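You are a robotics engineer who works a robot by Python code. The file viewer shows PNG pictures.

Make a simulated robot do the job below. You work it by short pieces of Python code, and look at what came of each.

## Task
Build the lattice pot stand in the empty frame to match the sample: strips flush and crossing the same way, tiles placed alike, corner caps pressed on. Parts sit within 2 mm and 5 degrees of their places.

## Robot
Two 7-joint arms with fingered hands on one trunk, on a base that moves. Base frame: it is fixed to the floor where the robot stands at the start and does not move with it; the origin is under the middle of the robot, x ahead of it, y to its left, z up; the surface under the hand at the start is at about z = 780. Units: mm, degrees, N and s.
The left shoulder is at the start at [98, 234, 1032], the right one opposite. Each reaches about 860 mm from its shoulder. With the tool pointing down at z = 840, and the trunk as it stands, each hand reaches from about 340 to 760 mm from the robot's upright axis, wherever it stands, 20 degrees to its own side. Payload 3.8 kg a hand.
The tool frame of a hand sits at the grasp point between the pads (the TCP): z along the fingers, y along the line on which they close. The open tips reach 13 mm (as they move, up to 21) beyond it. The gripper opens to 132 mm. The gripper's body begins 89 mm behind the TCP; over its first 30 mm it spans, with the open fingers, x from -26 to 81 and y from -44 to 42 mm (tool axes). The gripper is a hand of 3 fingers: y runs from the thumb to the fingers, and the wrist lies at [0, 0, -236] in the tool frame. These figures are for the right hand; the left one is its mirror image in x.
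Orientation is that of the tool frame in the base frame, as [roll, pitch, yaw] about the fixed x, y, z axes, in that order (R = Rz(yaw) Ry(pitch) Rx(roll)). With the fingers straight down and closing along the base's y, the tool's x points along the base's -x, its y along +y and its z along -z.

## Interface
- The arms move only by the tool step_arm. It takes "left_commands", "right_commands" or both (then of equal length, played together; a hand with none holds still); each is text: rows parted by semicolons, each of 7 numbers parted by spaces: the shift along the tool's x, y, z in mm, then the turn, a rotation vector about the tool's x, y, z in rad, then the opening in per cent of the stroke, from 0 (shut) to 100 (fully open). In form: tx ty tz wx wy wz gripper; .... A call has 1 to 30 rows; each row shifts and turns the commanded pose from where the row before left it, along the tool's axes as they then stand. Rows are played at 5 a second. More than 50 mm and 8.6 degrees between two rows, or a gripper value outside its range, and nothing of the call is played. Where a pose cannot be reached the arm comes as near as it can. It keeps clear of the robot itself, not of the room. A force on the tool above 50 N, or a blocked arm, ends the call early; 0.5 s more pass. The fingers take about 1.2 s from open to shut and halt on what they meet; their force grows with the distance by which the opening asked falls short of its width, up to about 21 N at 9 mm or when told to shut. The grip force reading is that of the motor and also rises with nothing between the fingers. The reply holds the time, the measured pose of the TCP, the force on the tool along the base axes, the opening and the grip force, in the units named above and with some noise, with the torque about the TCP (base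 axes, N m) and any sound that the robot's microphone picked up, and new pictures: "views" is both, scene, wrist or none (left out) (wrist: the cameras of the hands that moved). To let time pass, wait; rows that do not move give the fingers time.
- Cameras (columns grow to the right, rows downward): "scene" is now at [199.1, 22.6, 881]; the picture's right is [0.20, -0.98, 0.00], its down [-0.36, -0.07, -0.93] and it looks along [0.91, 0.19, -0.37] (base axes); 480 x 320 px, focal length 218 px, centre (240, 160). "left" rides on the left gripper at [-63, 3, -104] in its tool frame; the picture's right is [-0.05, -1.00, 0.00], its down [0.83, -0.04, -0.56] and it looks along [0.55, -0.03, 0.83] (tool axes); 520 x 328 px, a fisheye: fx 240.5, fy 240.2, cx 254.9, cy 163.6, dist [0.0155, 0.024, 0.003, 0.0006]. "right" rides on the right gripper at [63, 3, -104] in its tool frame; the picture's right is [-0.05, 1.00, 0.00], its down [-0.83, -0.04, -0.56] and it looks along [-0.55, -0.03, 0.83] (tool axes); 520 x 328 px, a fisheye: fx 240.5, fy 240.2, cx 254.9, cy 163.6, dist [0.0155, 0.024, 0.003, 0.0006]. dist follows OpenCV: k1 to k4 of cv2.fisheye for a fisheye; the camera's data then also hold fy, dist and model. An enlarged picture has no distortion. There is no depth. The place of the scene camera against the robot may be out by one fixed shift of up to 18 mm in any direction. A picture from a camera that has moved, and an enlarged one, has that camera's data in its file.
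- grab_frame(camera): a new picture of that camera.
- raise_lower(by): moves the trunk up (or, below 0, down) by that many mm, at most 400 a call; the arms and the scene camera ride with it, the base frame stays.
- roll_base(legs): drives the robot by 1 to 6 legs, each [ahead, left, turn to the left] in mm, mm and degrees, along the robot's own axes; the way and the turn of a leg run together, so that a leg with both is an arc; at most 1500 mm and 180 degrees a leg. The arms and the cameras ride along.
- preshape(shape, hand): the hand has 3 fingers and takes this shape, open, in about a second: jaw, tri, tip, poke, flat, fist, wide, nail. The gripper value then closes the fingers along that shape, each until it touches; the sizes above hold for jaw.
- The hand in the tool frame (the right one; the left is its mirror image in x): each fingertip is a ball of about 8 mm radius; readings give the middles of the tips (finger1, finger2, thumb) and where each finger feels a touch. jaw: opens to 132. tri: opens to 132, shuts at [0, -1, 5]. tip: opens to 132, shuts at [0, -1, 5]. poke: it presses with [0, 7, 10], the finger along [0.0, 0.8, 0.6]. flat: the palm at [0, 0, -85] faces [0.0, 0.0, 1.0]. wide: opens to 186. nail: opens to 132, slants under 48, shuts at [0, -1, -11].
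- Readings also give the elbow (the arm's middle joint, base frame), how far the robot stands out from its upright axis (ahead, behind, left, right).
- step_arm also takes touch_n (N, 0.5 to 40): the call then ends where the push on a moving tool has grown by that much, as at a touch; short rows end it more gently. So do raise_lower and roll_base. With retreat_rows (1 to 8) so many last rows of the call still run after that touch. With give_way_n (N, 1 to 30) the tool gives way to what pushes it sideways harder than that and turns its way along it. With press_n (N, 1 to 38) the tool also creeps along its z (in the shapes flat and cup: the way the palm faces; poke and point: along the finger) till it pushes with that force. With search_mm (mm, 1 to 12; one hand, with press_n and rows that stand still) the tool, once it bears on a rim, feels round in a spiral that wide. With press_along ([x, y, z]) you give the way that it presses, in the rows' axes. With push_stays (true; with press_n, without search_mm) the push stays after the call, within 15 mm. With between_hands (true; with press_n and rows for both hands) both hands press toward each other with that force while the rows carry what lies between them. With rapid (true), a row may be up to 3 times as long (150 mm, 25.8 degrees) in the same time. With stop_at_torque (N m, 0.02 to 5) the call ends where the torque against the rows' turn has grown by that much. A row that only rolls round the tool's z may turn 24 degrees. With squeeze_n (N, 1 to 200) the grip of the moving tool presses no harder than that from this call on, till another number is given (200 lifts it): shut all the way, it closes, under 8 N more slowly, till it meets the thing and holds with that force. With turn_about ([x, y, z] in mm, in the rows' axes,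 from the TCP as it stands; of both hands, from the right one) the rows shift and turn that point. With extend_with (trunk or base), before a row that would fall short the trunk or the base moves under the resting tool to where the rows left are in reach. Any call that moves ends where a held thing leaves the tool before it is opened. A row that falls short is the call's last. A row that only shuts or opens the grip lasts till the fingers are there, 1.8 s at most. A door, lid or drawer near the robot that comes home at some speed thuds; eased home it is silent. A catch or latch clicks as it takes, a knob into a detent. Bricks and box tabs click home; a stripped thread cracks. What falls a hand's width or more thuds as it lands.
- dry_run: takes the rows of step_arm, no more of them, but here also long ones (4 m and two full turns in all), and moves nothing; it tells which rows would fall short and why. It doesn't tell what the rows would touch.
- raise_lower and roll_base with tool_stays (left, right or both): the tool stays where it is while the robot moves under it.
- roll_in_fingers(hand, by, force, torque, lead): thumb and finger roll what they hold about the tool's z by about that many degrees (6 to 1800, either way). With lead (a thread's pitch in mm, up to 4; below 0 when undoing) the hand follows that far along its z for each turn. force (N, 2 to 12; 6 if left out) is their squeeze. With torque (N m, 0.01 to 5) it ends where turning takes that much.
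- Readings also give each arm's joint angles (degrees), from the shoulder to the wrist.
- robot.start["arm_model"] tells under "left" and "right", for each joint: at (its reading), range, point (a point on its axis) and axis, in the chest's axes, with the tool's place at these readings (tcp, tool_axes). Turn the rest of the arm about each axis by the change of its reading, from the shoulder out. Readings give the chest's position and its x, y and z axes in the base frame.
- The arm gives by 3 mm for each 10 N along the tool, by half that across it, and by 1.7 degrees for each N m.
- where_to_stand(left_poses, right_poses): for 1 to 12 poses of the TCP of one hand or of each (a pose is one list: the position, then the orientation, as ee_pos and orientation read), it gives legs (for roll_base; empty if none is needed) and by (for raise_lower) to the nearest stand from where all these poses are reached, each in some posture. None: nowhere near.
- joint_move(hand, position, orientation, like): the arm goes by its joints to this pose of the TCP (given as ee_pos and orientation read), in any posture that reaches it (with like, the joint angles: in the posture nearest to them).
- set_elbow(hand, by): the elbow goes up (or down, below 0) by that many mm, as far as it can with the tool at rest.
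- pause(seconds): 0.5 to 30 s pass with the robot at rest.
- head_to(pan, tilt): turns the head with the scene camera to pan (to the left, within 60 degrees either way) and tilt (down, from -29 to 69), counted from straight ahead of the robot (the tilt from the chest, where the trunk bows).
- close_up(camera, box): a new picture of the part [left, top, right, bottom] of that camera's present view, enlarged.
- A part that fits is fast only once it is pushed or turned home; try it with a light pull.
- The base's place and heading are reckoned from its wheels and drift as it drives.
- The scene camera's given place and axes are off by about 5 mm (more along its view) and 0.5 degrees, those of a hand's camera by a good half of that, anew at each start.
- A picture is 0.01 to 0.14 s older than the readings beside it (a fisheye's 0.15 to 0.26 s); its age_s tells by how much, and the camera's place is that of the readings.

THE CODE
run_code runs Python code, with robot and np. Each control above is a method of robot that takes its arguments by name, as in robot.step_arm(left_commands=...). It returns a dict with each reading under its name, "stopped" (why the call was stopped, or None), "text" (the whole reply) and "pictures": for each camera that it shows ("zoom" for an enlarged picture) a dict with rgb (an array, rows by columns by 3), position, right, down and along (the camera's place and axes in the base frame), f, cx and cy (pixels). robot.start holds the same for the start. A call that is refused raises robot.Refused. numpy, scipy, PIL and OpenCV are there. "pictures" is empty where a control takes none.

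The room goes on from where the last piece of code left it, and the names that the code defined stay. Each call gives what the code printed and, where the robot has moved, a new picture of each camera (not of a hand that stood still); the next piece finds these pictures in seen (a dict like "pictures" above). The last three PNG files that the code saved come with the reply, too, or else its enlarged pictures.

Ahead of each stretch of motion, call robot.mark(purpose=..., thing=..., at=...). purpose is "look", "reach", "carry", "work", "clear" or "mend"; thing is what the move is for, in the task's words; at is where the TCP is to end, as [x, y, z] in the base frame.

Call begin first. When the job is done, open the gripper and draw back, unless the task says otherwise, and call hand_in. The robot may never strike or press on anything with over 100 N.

Request:
begin()

```text
The code runs in /workdir/runs/start0.
t: 0.0
left_ee_pos: [398.0, 182.9, 1025.7]
left_orientation: [-180.0, 0.0, 180.0]
left_wrist_force: [0.9, -0.1, -0.3]
left_wrist_torque: [0.03, -0.03, 0.0]
left_grip_width: 132.1
left_grasp_force: 0.1
left_shape: jaw
left_fingertips: [[-11.9, 74.2, 4.8], [12.3, 74.0, 4.9], [-0.1, -74.5, 3.2]]
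left_joint angles: [124.0, 73.0, -46.7, 115.3, -60.0, 115.2, -9.2]
left_elbow: [331.4, 438.4, 1123.9]
right_ee_pos: [430.9, -87.9, 1034.5]
right_orientation: [-180.0, 0.0, 179.9]
right_wrist_force: [0.1, 0.4, -0.1]
right_wrist_torque: [0.02, 0.01, 0.03]
right_grip_width: 131.8
right_grasp_force: 0.0
right_shape: jaw
right_fingertips: [[11.9, 74.3, 4.8], [-12.1, 74.1, 4.9], [0.2, -75.8, 3.4]]
right_joint angles: [130.2, 55.0, -52.1, 102.8, 113.8, -115.2, -4.3]
right_elbow: [381.7, -349.9, 1133.6]
trunk travel left (down, up): [-325.0, 157.0]
robot x, y, heading: [1.0, -0.7, 0.0]
stands out: [487.0, 283.0, 511.0, 419.0]
chest position: [52.2, 0.5, 1025.6]
chest axes: [[0.8578, 0.0, -0.514], [0.0, 1.0, 0.0], [0.514, 0.0, 0.8578]]
head pan, tilt: [11.5, 21.5]
at 0 s; pictures: scene, right, left
```

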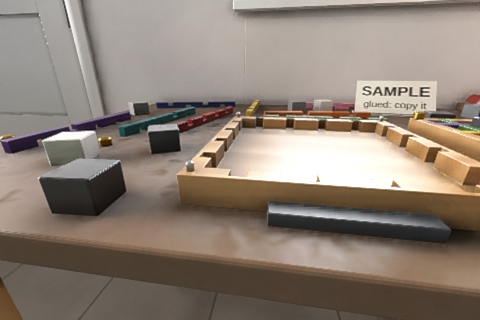

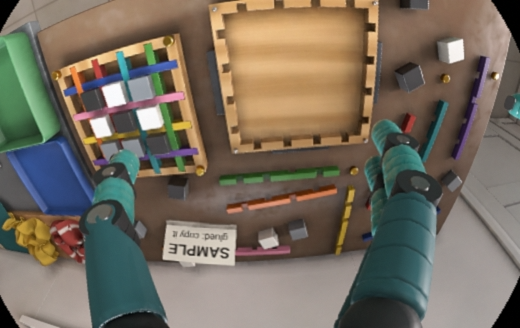

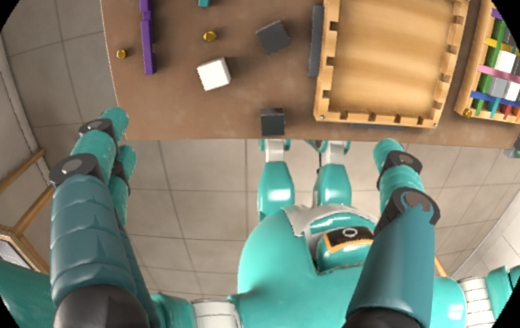

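```python
import numpy as np, json, cv2
from PIL import Image
s=robot.start
for k,v in s.items():
    if k not in('pictures','text'): print(k, v)
for c,p in s['pictures'].items():
    print(c,{k:v for k,v in p.items() if k!='rgb'})
    Image.fromarray(p['rgb']).resize((p['rgb'].shape[1]*3,p['rgb'].shape[0]*3),Image.LANCZOS).save(f'start_{c}.png')
```

```text
stopped None
t 0.0
left_ee_pos [398.0, 182.9, 1025.7]
left_orientation [-180.0, 0.0, 180.0]
left_wrist_force [0.9, -0.1, -0.3]
left_wrist_torque [0.03, -0.03, 0.0]
left_grip_width 132.1
left_grasp_force 0.1
left_shape jaw
left_fingertips [[-11.9, 74.2, 4.8], [12.3, 74.0, 4.9], [-0.1, -74.5, 3.2]]
left_joint angles [124.0, 73.0, -46.7, 115.3, -60.0, 115.2, -9.2]
left_elbow [331.4, 438.4, 1123.9]
right_ee_pos [430.9, -87.9, 1034.5]
right_orientation [-180.0, 0.0, 179.9]
right_wrist_force [0.1, 0.4, -0.1]
right_wrist_torque [0.02, 0.01, 0.03]
right_grip_width 131.8
right_grasp_force 0.0
right_shape jaw
right_fingertips [[11.9, 74.3, 4.8], [-12.1, 74.1, 4.9], [0.2, -75.8, 3.4]]
right_joint angles [130.2, 55.0, -52.1, 102.8, 113.8, -115.2, -4.3]
right_elbow [381.7, -349.9, 1133.6]
trunk travel left (down, up) [-325.0, 157.0]
robot x, y, heading [1.0, -0.7, 0.0]
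stands out [487.0, 283.0, 511.0, 419.0]
chest position [52.2, 0.5, 1025.6]
chest axes [[0.8578, 0.0, -0.514], [0.0, 1.0, 0.0], [0.514, 0.0, 0.8578]]
head pan, tilt [11.5, 21.5]
arm_model {'left': {'at': [123.96, 72.99, -46.73, 115.3, -59.99, 115.16, -9.24], 'range': [[-66.0, 170.0], [-23.0, 147.0], [-147.0, 147.0], [2.0, 144.0], [-164.0, 164.0], [-115.0, 115.0], [-172.0, 172.0]], 'point': [[20.0, 173.9, 0.0], [36.9, 233.5, 30.4], [82.0, 301.0, 83.0], [190.7, 438.9, 227.9], [195.7, 364.1, 293.7], [176.7, 183.4, 382.7], [204.9, 183.3, 335.5]], 'axis': [[0.0, -0.9553, -0.2955], [-0.5587, -0.2451, 0.7924], [-0.4662, -0.6974, -0.5444], [0.877, -0.2832, -0.3882], [0.0938, 0.8933, -0.4397], [0.8467, 0.1607, 0.5072], [-0.5139, 0.0002, 0.8578]], 'slides': [False, False, False, False, False, False, False], 'tcp': [298.1, 183.3, 179.9], 'tool_axes': [[-0.8578, -0.0001, -0.5139], [0.0, 1.0, -0.0002], [0.5139, -0.0002, -0.8578]]}, 'right': {'at': [130.15, 55.0, -52.09, 102.78, 113.83, -115.17, -4.3], 'range': [[-66.0, 170.0], [-23.0, 147.0], [-147.0, 147.0], [2.0, 144.0], [-164.0, 164.0], [-115.0, 115.0], [-172.0, 172.0]], 'point': [[20.0, -173.9, 0.0], [35.6, -233.0, 32.1], [94.0, -275.1, 96.6], [229.5, -348.9, 264.0], [231.5, -270.1, 325.1], [199.3, -87.5, 406.2], [227.6, -87.5, 359.0]], 'axis': [[0.0, -0.9553, 0.2955], [0.6448, -0.2259, -0.7302], [0.6038, -0.4352, 0.6679], [-0.7967, -0.3573, 0.4875], [-0.1595, 0.9022, 0.4007], [0.8551, -0.0766, 0.5127], [0.5142, 0.0005, -0.8576]], 'slides': [False, False, False, False, False, False, False], 'tcp': [320.8, -87.4, 203.5], 'tool_axes': [[-0.8576, 0.0015, -0.5142], [0.0011, 1.0, 0.0012], [0.5142, 0.0005, -0.8576]]}}
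scene {'position': array([199.1,  22.6, 881. ]), 'right': array([ 0.2002, -0.9798,  0.    ]), 'down': array([-0.3594, -0.0735, -0.9303]), 'along': array([ 0.9114,  0.1863, -0.3669]), 'f': 218.4, 'cx': 240.0, 'cy': 160.0, 'age_s': 0.024}
right {'position': array([ 367.9,  -81.4, 1139.3]), 'right': array([5.260e-02, 9.987e-01, 3.000e-04]), 'down': array([ 0.8313, -0.0439,  0.5542]), 'along': array([ 0.5534, -0.0289, -0.8324]), 'f': 240.5, 'cx': 254.9, 'cy': 163.6, 'fy': 240.2, 'dist': array([0.0155, 0.024 , 0.003 , 0.0006]), 'model': 'fisheye', 'age_s': 0.226}
left {'position': array([ 462. ,  185.8, 1130.3]), 'right': array([ 0.0519, -0.9986,  0.001 ]), 'down': array([-0.8313, -0.0426,  0.5541]), 'along': array([-0.5533, -0.0296, -0.8325]), 'f': 240.5, 'cx': 254.9, 'cy': 163.6, 'fy': 240.2, 'dist': array([0.0155, 0.024 , 0.003 , 0.0006]), 'model': 'fisheye', 'age_s': 0.186}
at 0 s; pictures: start_scene.png, start_right.png, start_left.png
```

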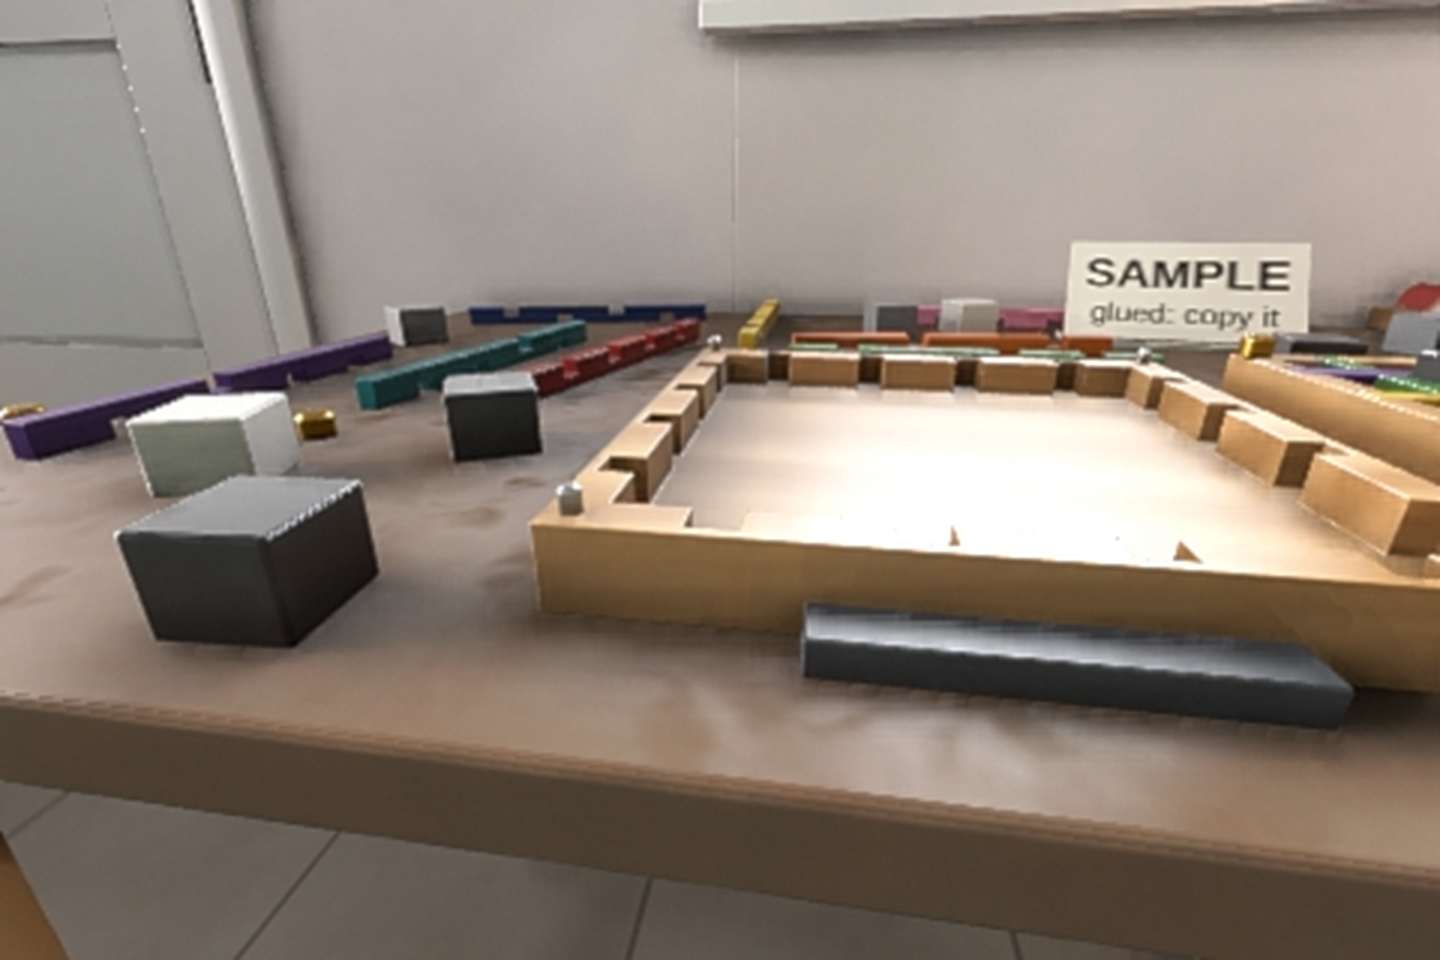

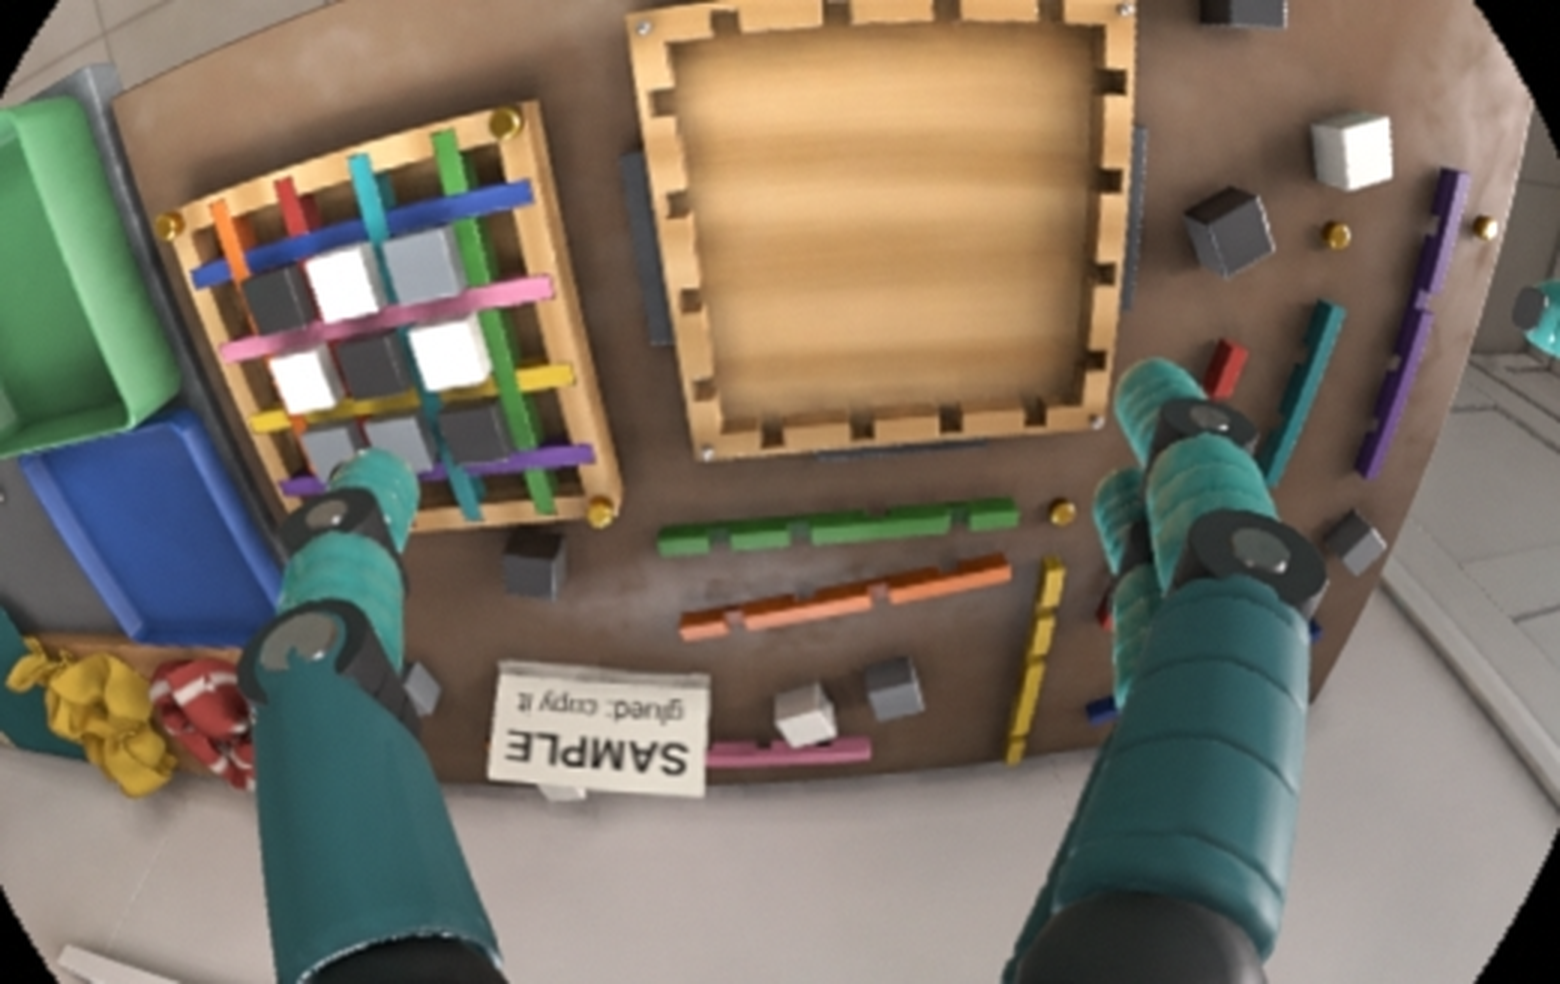

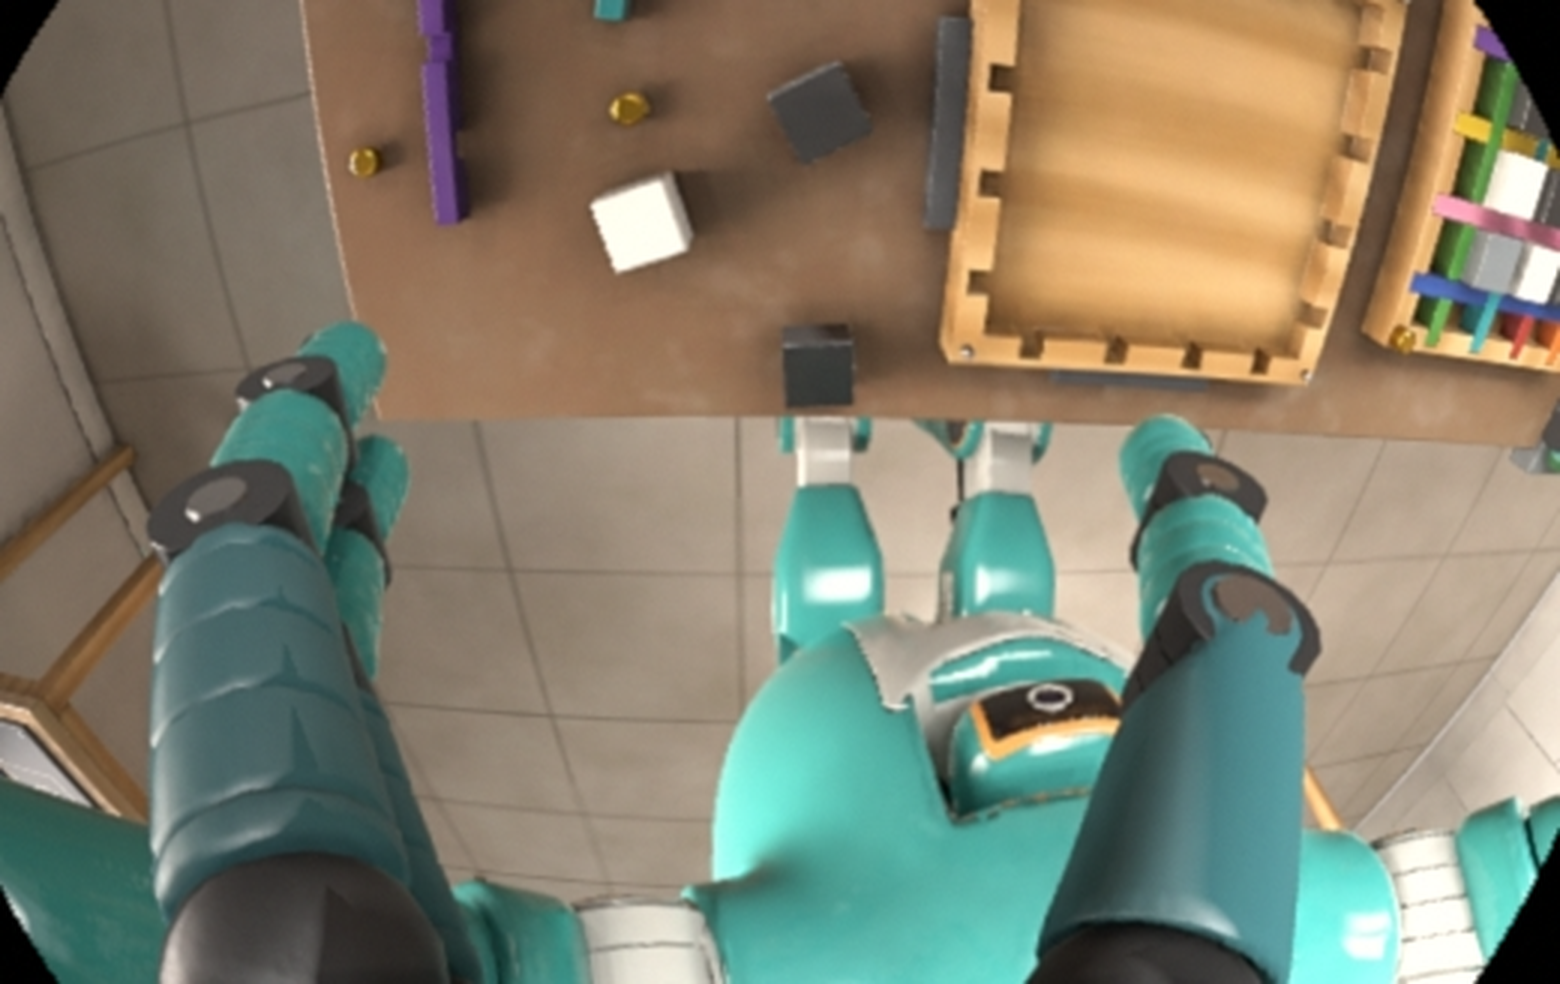

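```python
def cu(cam,box):
    r=robot.close_up(camera=cam,box=[int(b) for b in box])
    return r['pictures']['zoom']
z=cu('right',[45,25,215,185])
print({k:v for k,v in z.items() if k!='rgb'}, z['rgb'].shape)
z2=cu('right',[90,40,170,110])
print({k:v for k,v in z2.items() if k!='rgb'}, z2['rgb'].shape)
z3=cu('right',[210,150,380,270])
print({k:v for k,v in z3.items() if k!='rgb'}, z3['rgb'].shape)
```

```text
{'position': array([ 367.9,  -81.4, 1139.3]), 'right': array([5.260e-02, 9.987e-01, 3.000e-04]), 'down': array([ 0.8313, -0.0439,  0.5542]), 'along': array([ 0.5534, -0.0289, -0.8324]), 'f': 456.6, 'cx': 596.6, 'cy': 430.4, 'age_s': 0.226} (520, 520, 3)
{'position': array([ 367.9,  -81.4, 1139.3]), 'right': array([5.260e-02, 9.987e-01, 3.000e-04]), 'down': array([ 0.8313, -0.0439,  0.5542]), 'along': array([ 0.5534, -0.0289, -0.8324]), 'f': 1011.8, 'cx': 897.9, 'cy': 716.2, 'age_s': 0.226} (520, 520, 3)
{'position': array([ 367.9,  -81.4, 1139.3]), 'right': array([5.260e-02, 9.987e-01, 3.000e-04]), 'down': array([ 0.8313, -0.0439,  0.5542]), 'along': array([ 0.5534, -0.0289, -0.8324]), 'f': 641.2, 'cx': 129.1, 'cy': 113.2, 'age_s': 0.226} (520, 520, 3)
at 0 s; pictures: 002_zoom.png, 003_zoom.png, 004_zoom.png
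```

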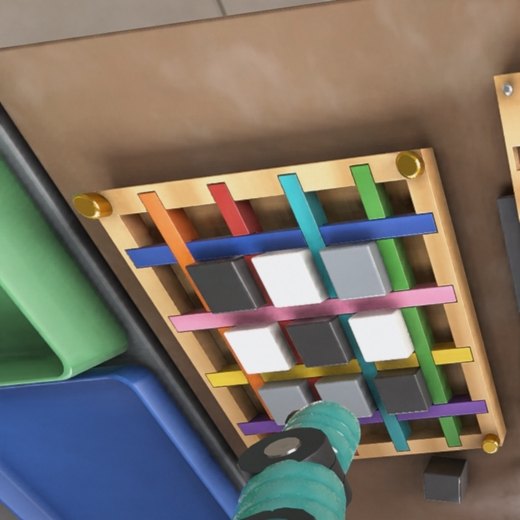

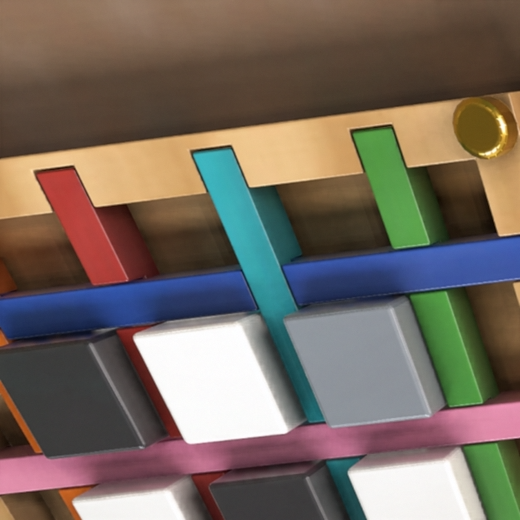

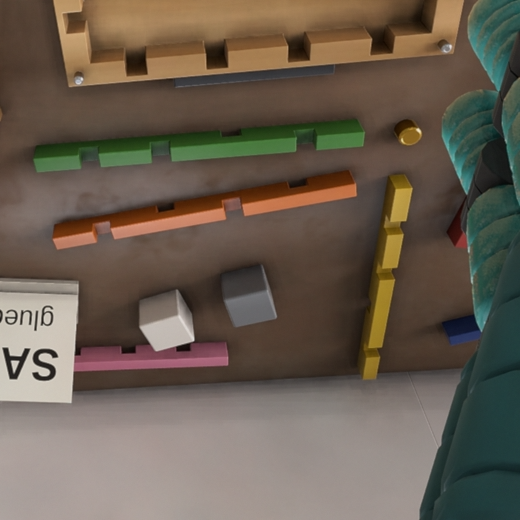

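```python
def proj(p,X):
    X=np.asarray(X,float); d=X-p['position']
    x=d@p['right']; y=d@p['down']; z=d@p['along']
    if p.get('model')=='fisheye':
        r=np.hypot(x,y); th=np.arctan2(r,z); k=p['dist']
        td=th*(1+k[0]*th**2+k[1]*th**4+k[2]*th**6+k[3]*th**8)
        s=td/np.maximum(r,1e-9)
        return np.stack([p['cx']+p['f']*x*s,p['cy']+p['fy']*y*s],-1)
    z=np.where(z>1e-6,z,1e-6)
    return np.stack([p['cx']+p['f']*x/z,p['cy']+p['f']*y/z],-1)
def ray(p,u,v):
    if p.get('model')=='fisheye':
        a=(u-p['cx'])/p['f']; b=(v-p['cy'])/p['fy']; td=np.hypot(a,b); th=td; k=p['dist']
        for _ in range(20):
            th=th-(th*(1+k[0]*th**2+k[1]*th**4+k[2]*th**6+k[3]*th**8)-td)/(1+3*k[0]*th**2+5*k[1]*th**4+7*k[2]*th**6+9*k[3]*th**8)
        s=np.sin(th)/max(td,1e-9); d=a*s*p['right']+b*s*p['down']+np.cos(th)*p['along']
    else:
        d=(u-p['cx'])/p['f']*p['right']+(v-p['cy'])/p['f']*p['down']+p['along']
    return d/np.linalg.norm(d)
def hit(p,u,v,z):
    d=ray(p,u,v); return p['position']+d*(z-p['position'][2])/d[2]
def tiles(cam,box=None,step=70,size=84):
    W,H=(480,320) if cam=='scene' else (520,328)
    if box is None: box=[0,0,W,H]
    out=[]
    nx=max(1,int(np.ceil((box[2]-box[0]-size)/step))+1); ny=max(1,int(np.ceil((box[3]-box[1]-size)/step))+1)
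    for x in np.linspace(box[0],max(box[0],box[2]-size),nx):
        for y in np.linspace(box[1],max(box[1],box[3]-size),ny):
            try: out.append(cu(cam,[x,y,min(W,x+size),min(H,y+size)]))
            except Exception as e: print('fail',x,y,e)
    return out
def ortho(ps,x0,x1,y0,y1,z,s=2.0,grid=50):
    # image: up = +x, left = +y
    H=int((x1-x0)*s); W=int((y1-y0)*s)
    xs=x1-(np.arange(H)+.5)/s; ys=y1-(np.arange(W)+.5)/s
    X=np.stack(list(np.meshgrid(xs,ys,indexing='ij'))+[np.full((H,W),z)],-1)
    out=np.zeros((H,W,3),np.uint8); best=np.zeros((H,W))
    for p in ps:
        uv=proj(p,X).astype(np.float32); h,w=p['rgb'].shape[:2]
        m=np.minimum(np.minimum(uv[...,0],w-uv[...,0]),np.minimum(uv[...,1],h-uv[...,1]))
        m=np.where(m>1,p['f']*(1+0.3*m/w),0)
        sel=m>best
        if not sel.any(): continue
        im=cv2.remap(p['rgb'],uv[...,0]-.5,uv[...,1]-.5,cv2.INTER_LINEAR)
        out[sel]=im[sel]; best[sel]=m[sel]
    if grid:
        for x in np.arange(np.ceil(x0/grid)*grid,x1,grid):
            r=int((x1-x)*s); cv2.line(out,(0,r),(12,r),(255,255,0),1); cv2.putText(out,str(int(x)),(14,r+4),0,0.4,(255,255,0),1)
            for y in np.arange(np.ceil(y0/grid)*grid,y1,grid):
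                cv2.drawMarker(out,(int((y1-y)*s),r),(255,255,0),cv2.MARKER_CROSS,5,1)
        for y in np.arange(np.ceil(y0/grid)*grid,y1,grid):
            c=int((y1-y)*s); cv2.line(out,(c,0),(c,12),(255,255,0),1); cv2.putText(out,str(int(y)),(c-12,24),0,0.4,(255,255,0),1)
    return out
def save(im,n): Image.fromarray(im).save(n)
import time
t0=time.time()
TR0=tiles('right',[0,0,520,290]); TL0=tiles('left',[80,0,520,160])
print(time.time()-t0,len(TR0),len(TL0))
save(ortho(TR0+[s['pictures']['right']],280,900,-520,400,790,1.8),'oR.png')
save(ortho(TL0+[s['pictures']['left']],280,700,-420,400,790,1.8),'oL.png')
```

```text
74.29407048225403 32 21
at 0 s; pictures: oR.png, oL.png
```

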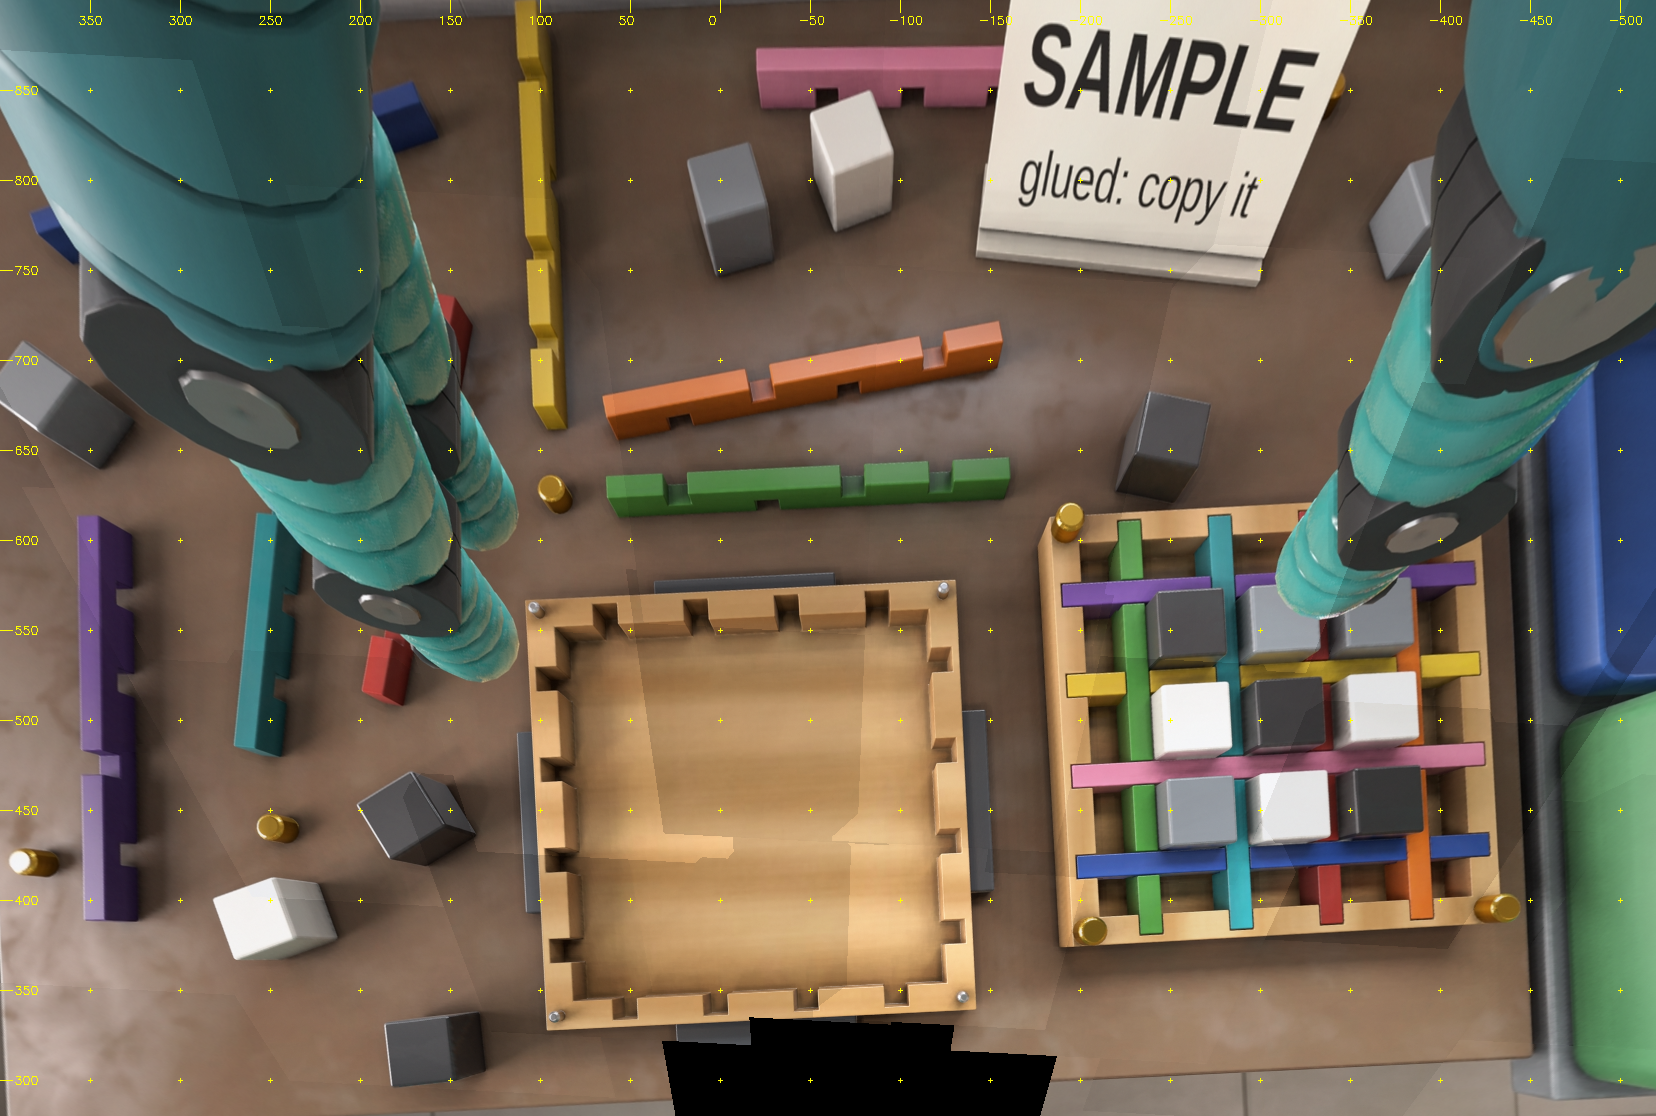

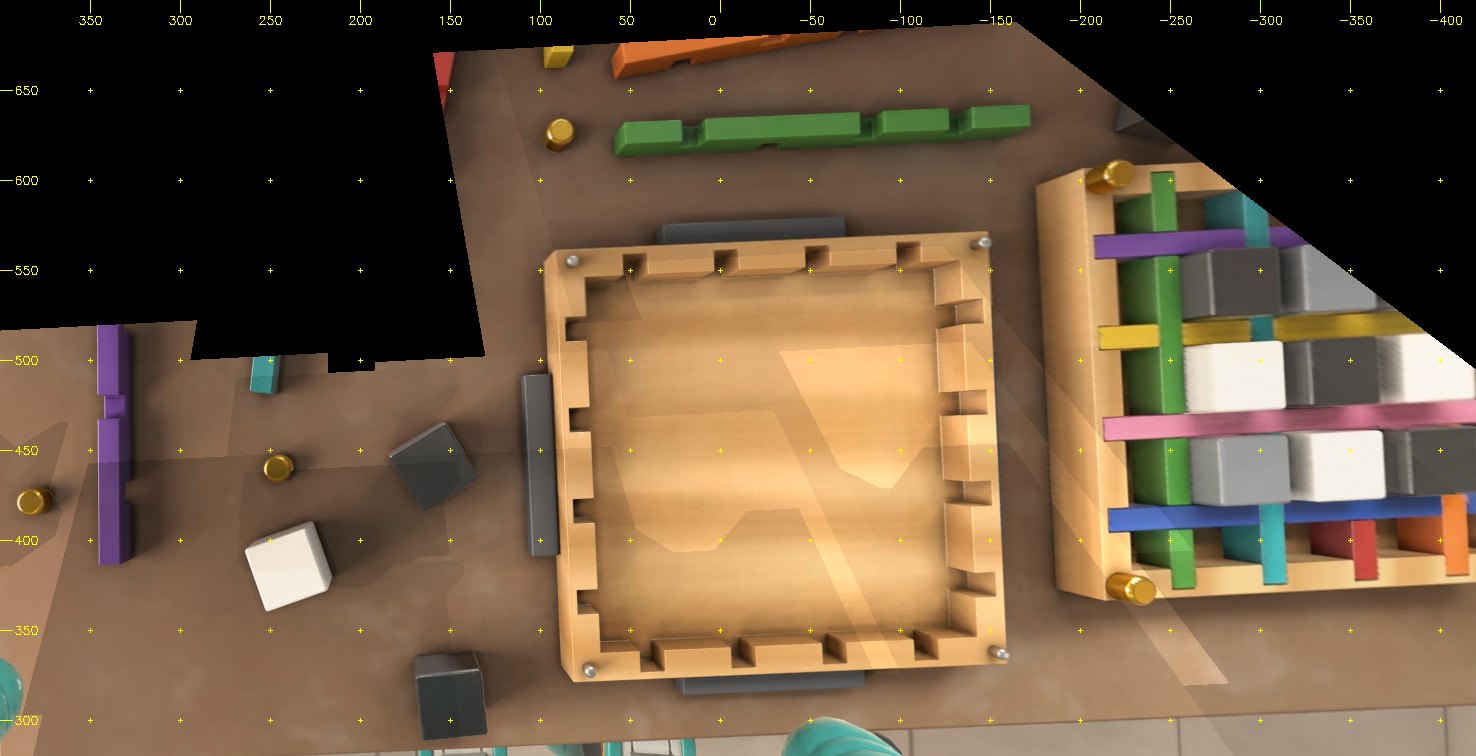

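```python
a=cu('scene',[0,90,130,165]); b=cu('scene',[110,90,240,150]); c=cu('scene',[230,90,400,150]); d=cu('scene',[380,80,480,150]); e=cu('scene',[165,140,245,215]); f_=cu('scene',[220,100,300,150])
SC0=[a,b,c,d,e,f_]
for p in SC0: print(p['rgb'].shape,p['f'],p['cx'],p['cy'])
def stack(ps,n,scale=1.0,cols=2):
    ims=[p['rgb'] if isinstance(p,dict) else p for p in ps]
    ims=[cv2.resize(i,None,fx=scale,fy=scale,interpolation=cv2.INTER_CUBIC) for i in ims]
    h=max(i.shape[0] for i in ims); w=max(i.shape[1] for i in ims)
    rows=(len(ims)+cols-1)//cols
    o=np.zeros((h*rows,w*cols,3),np.uint8)
    for k,i in enumerate(ims): o[(k//cols)*h:(k//cols)*h+i.shape[0],(k%cols)*w:(k%cols)*w+i.shape[1]]=i
    save(o,n)
stack(SC0[:4],'s1.png',1.7); stack(SC0[4:],'s2.png',1.7)
```

```text
(320, 480, 3) 806.4 886.2 280.0
(320, 480, 3) 806.4 480.0 307.7
(320, 480, 3) 616.6 28.2 272.9
(320, 480, 3) 998.4 -617.1 365.7
(320, 480, 3) 931.8 389.3 85.3
(320, 480, 3) 1310.4 120.0 370.0
at 0 s; pictures: s1.png, s2.png
```

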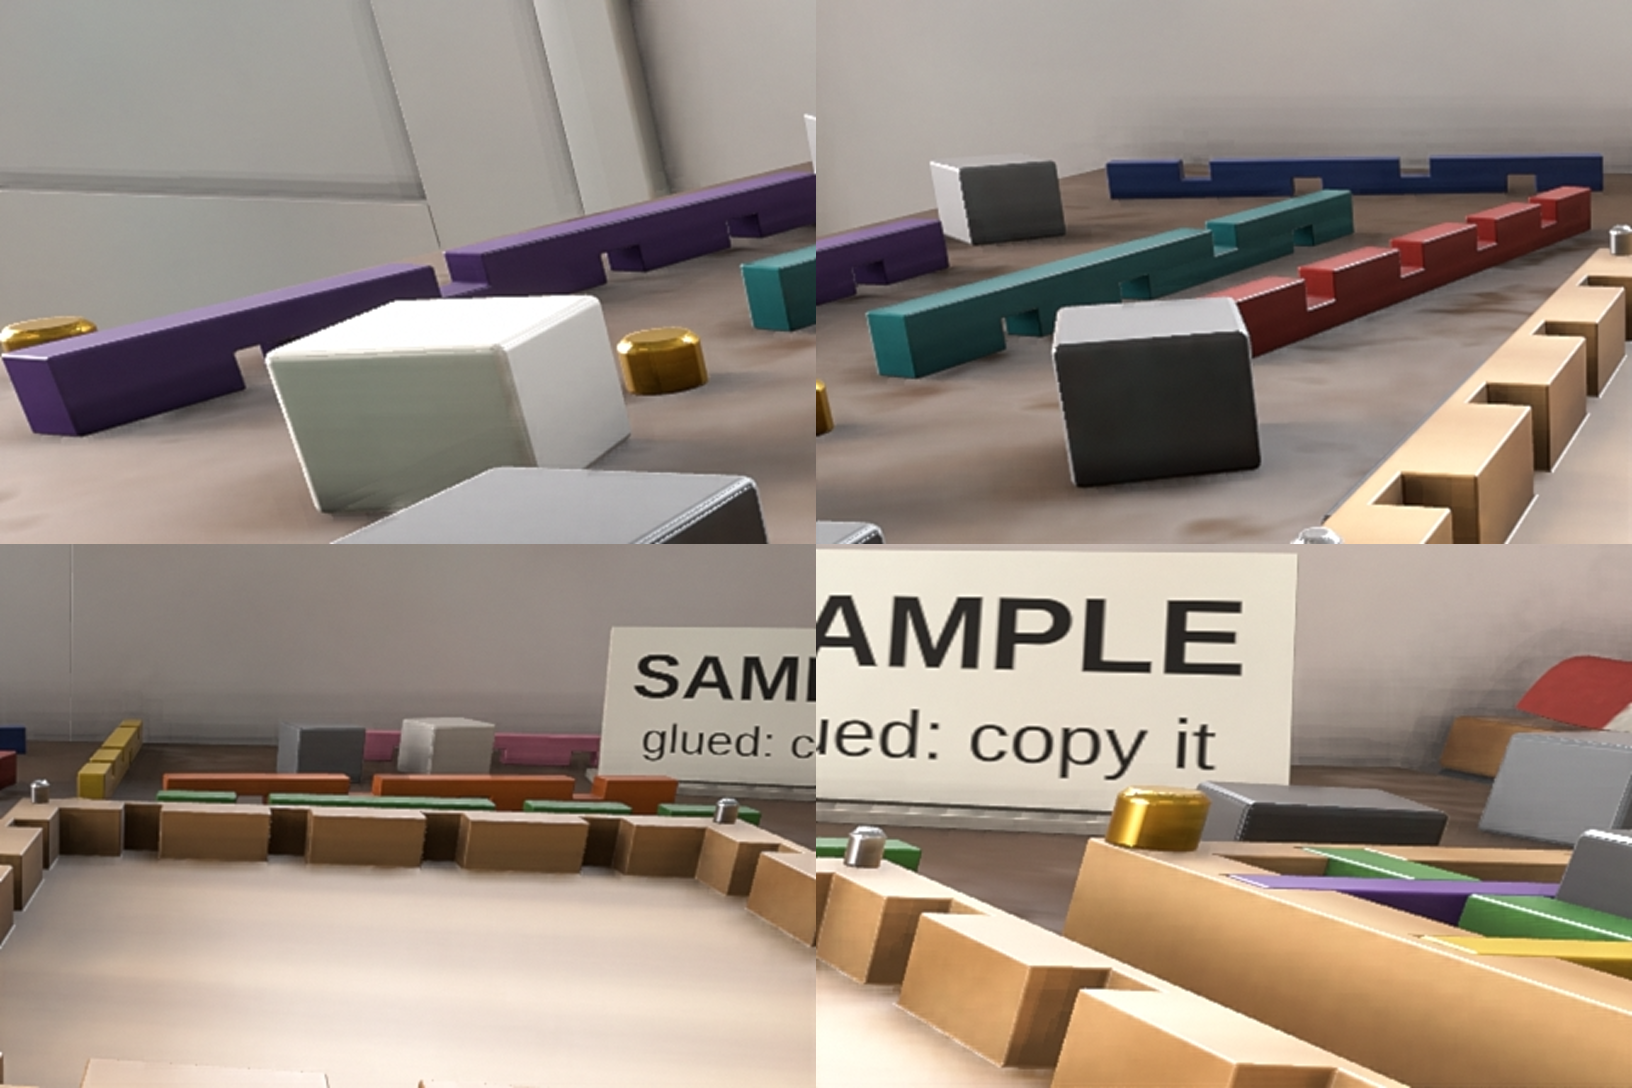

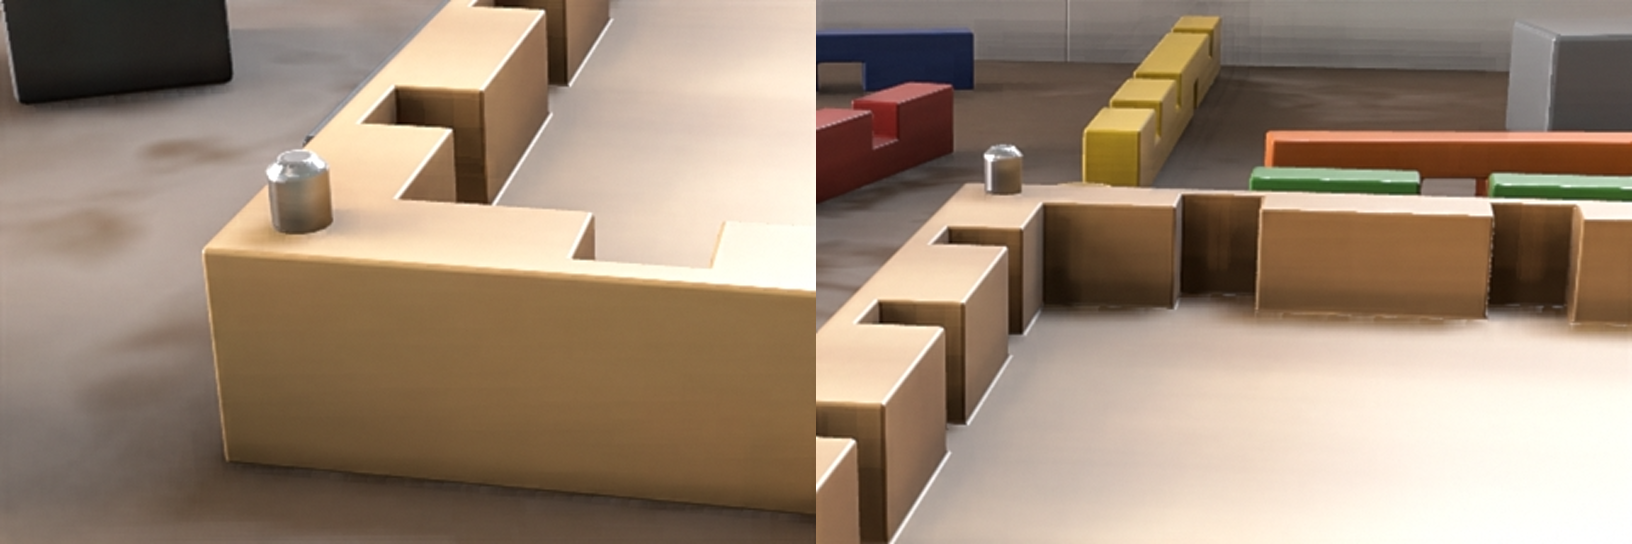

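```python
save(ortho(TR0,320,580,-150,110,810.5,5,grid=20),'oR.png')
save(ortho(TL0,320,580,-150,110,810.5,5,grid=20),'oL.png')
save(ortho(TR0,360,620,-430,-170,810.5,5,grid=20),'oS.png')
```

```text
at 0 s; pictures: oR.png, oL.png, oS.png
```

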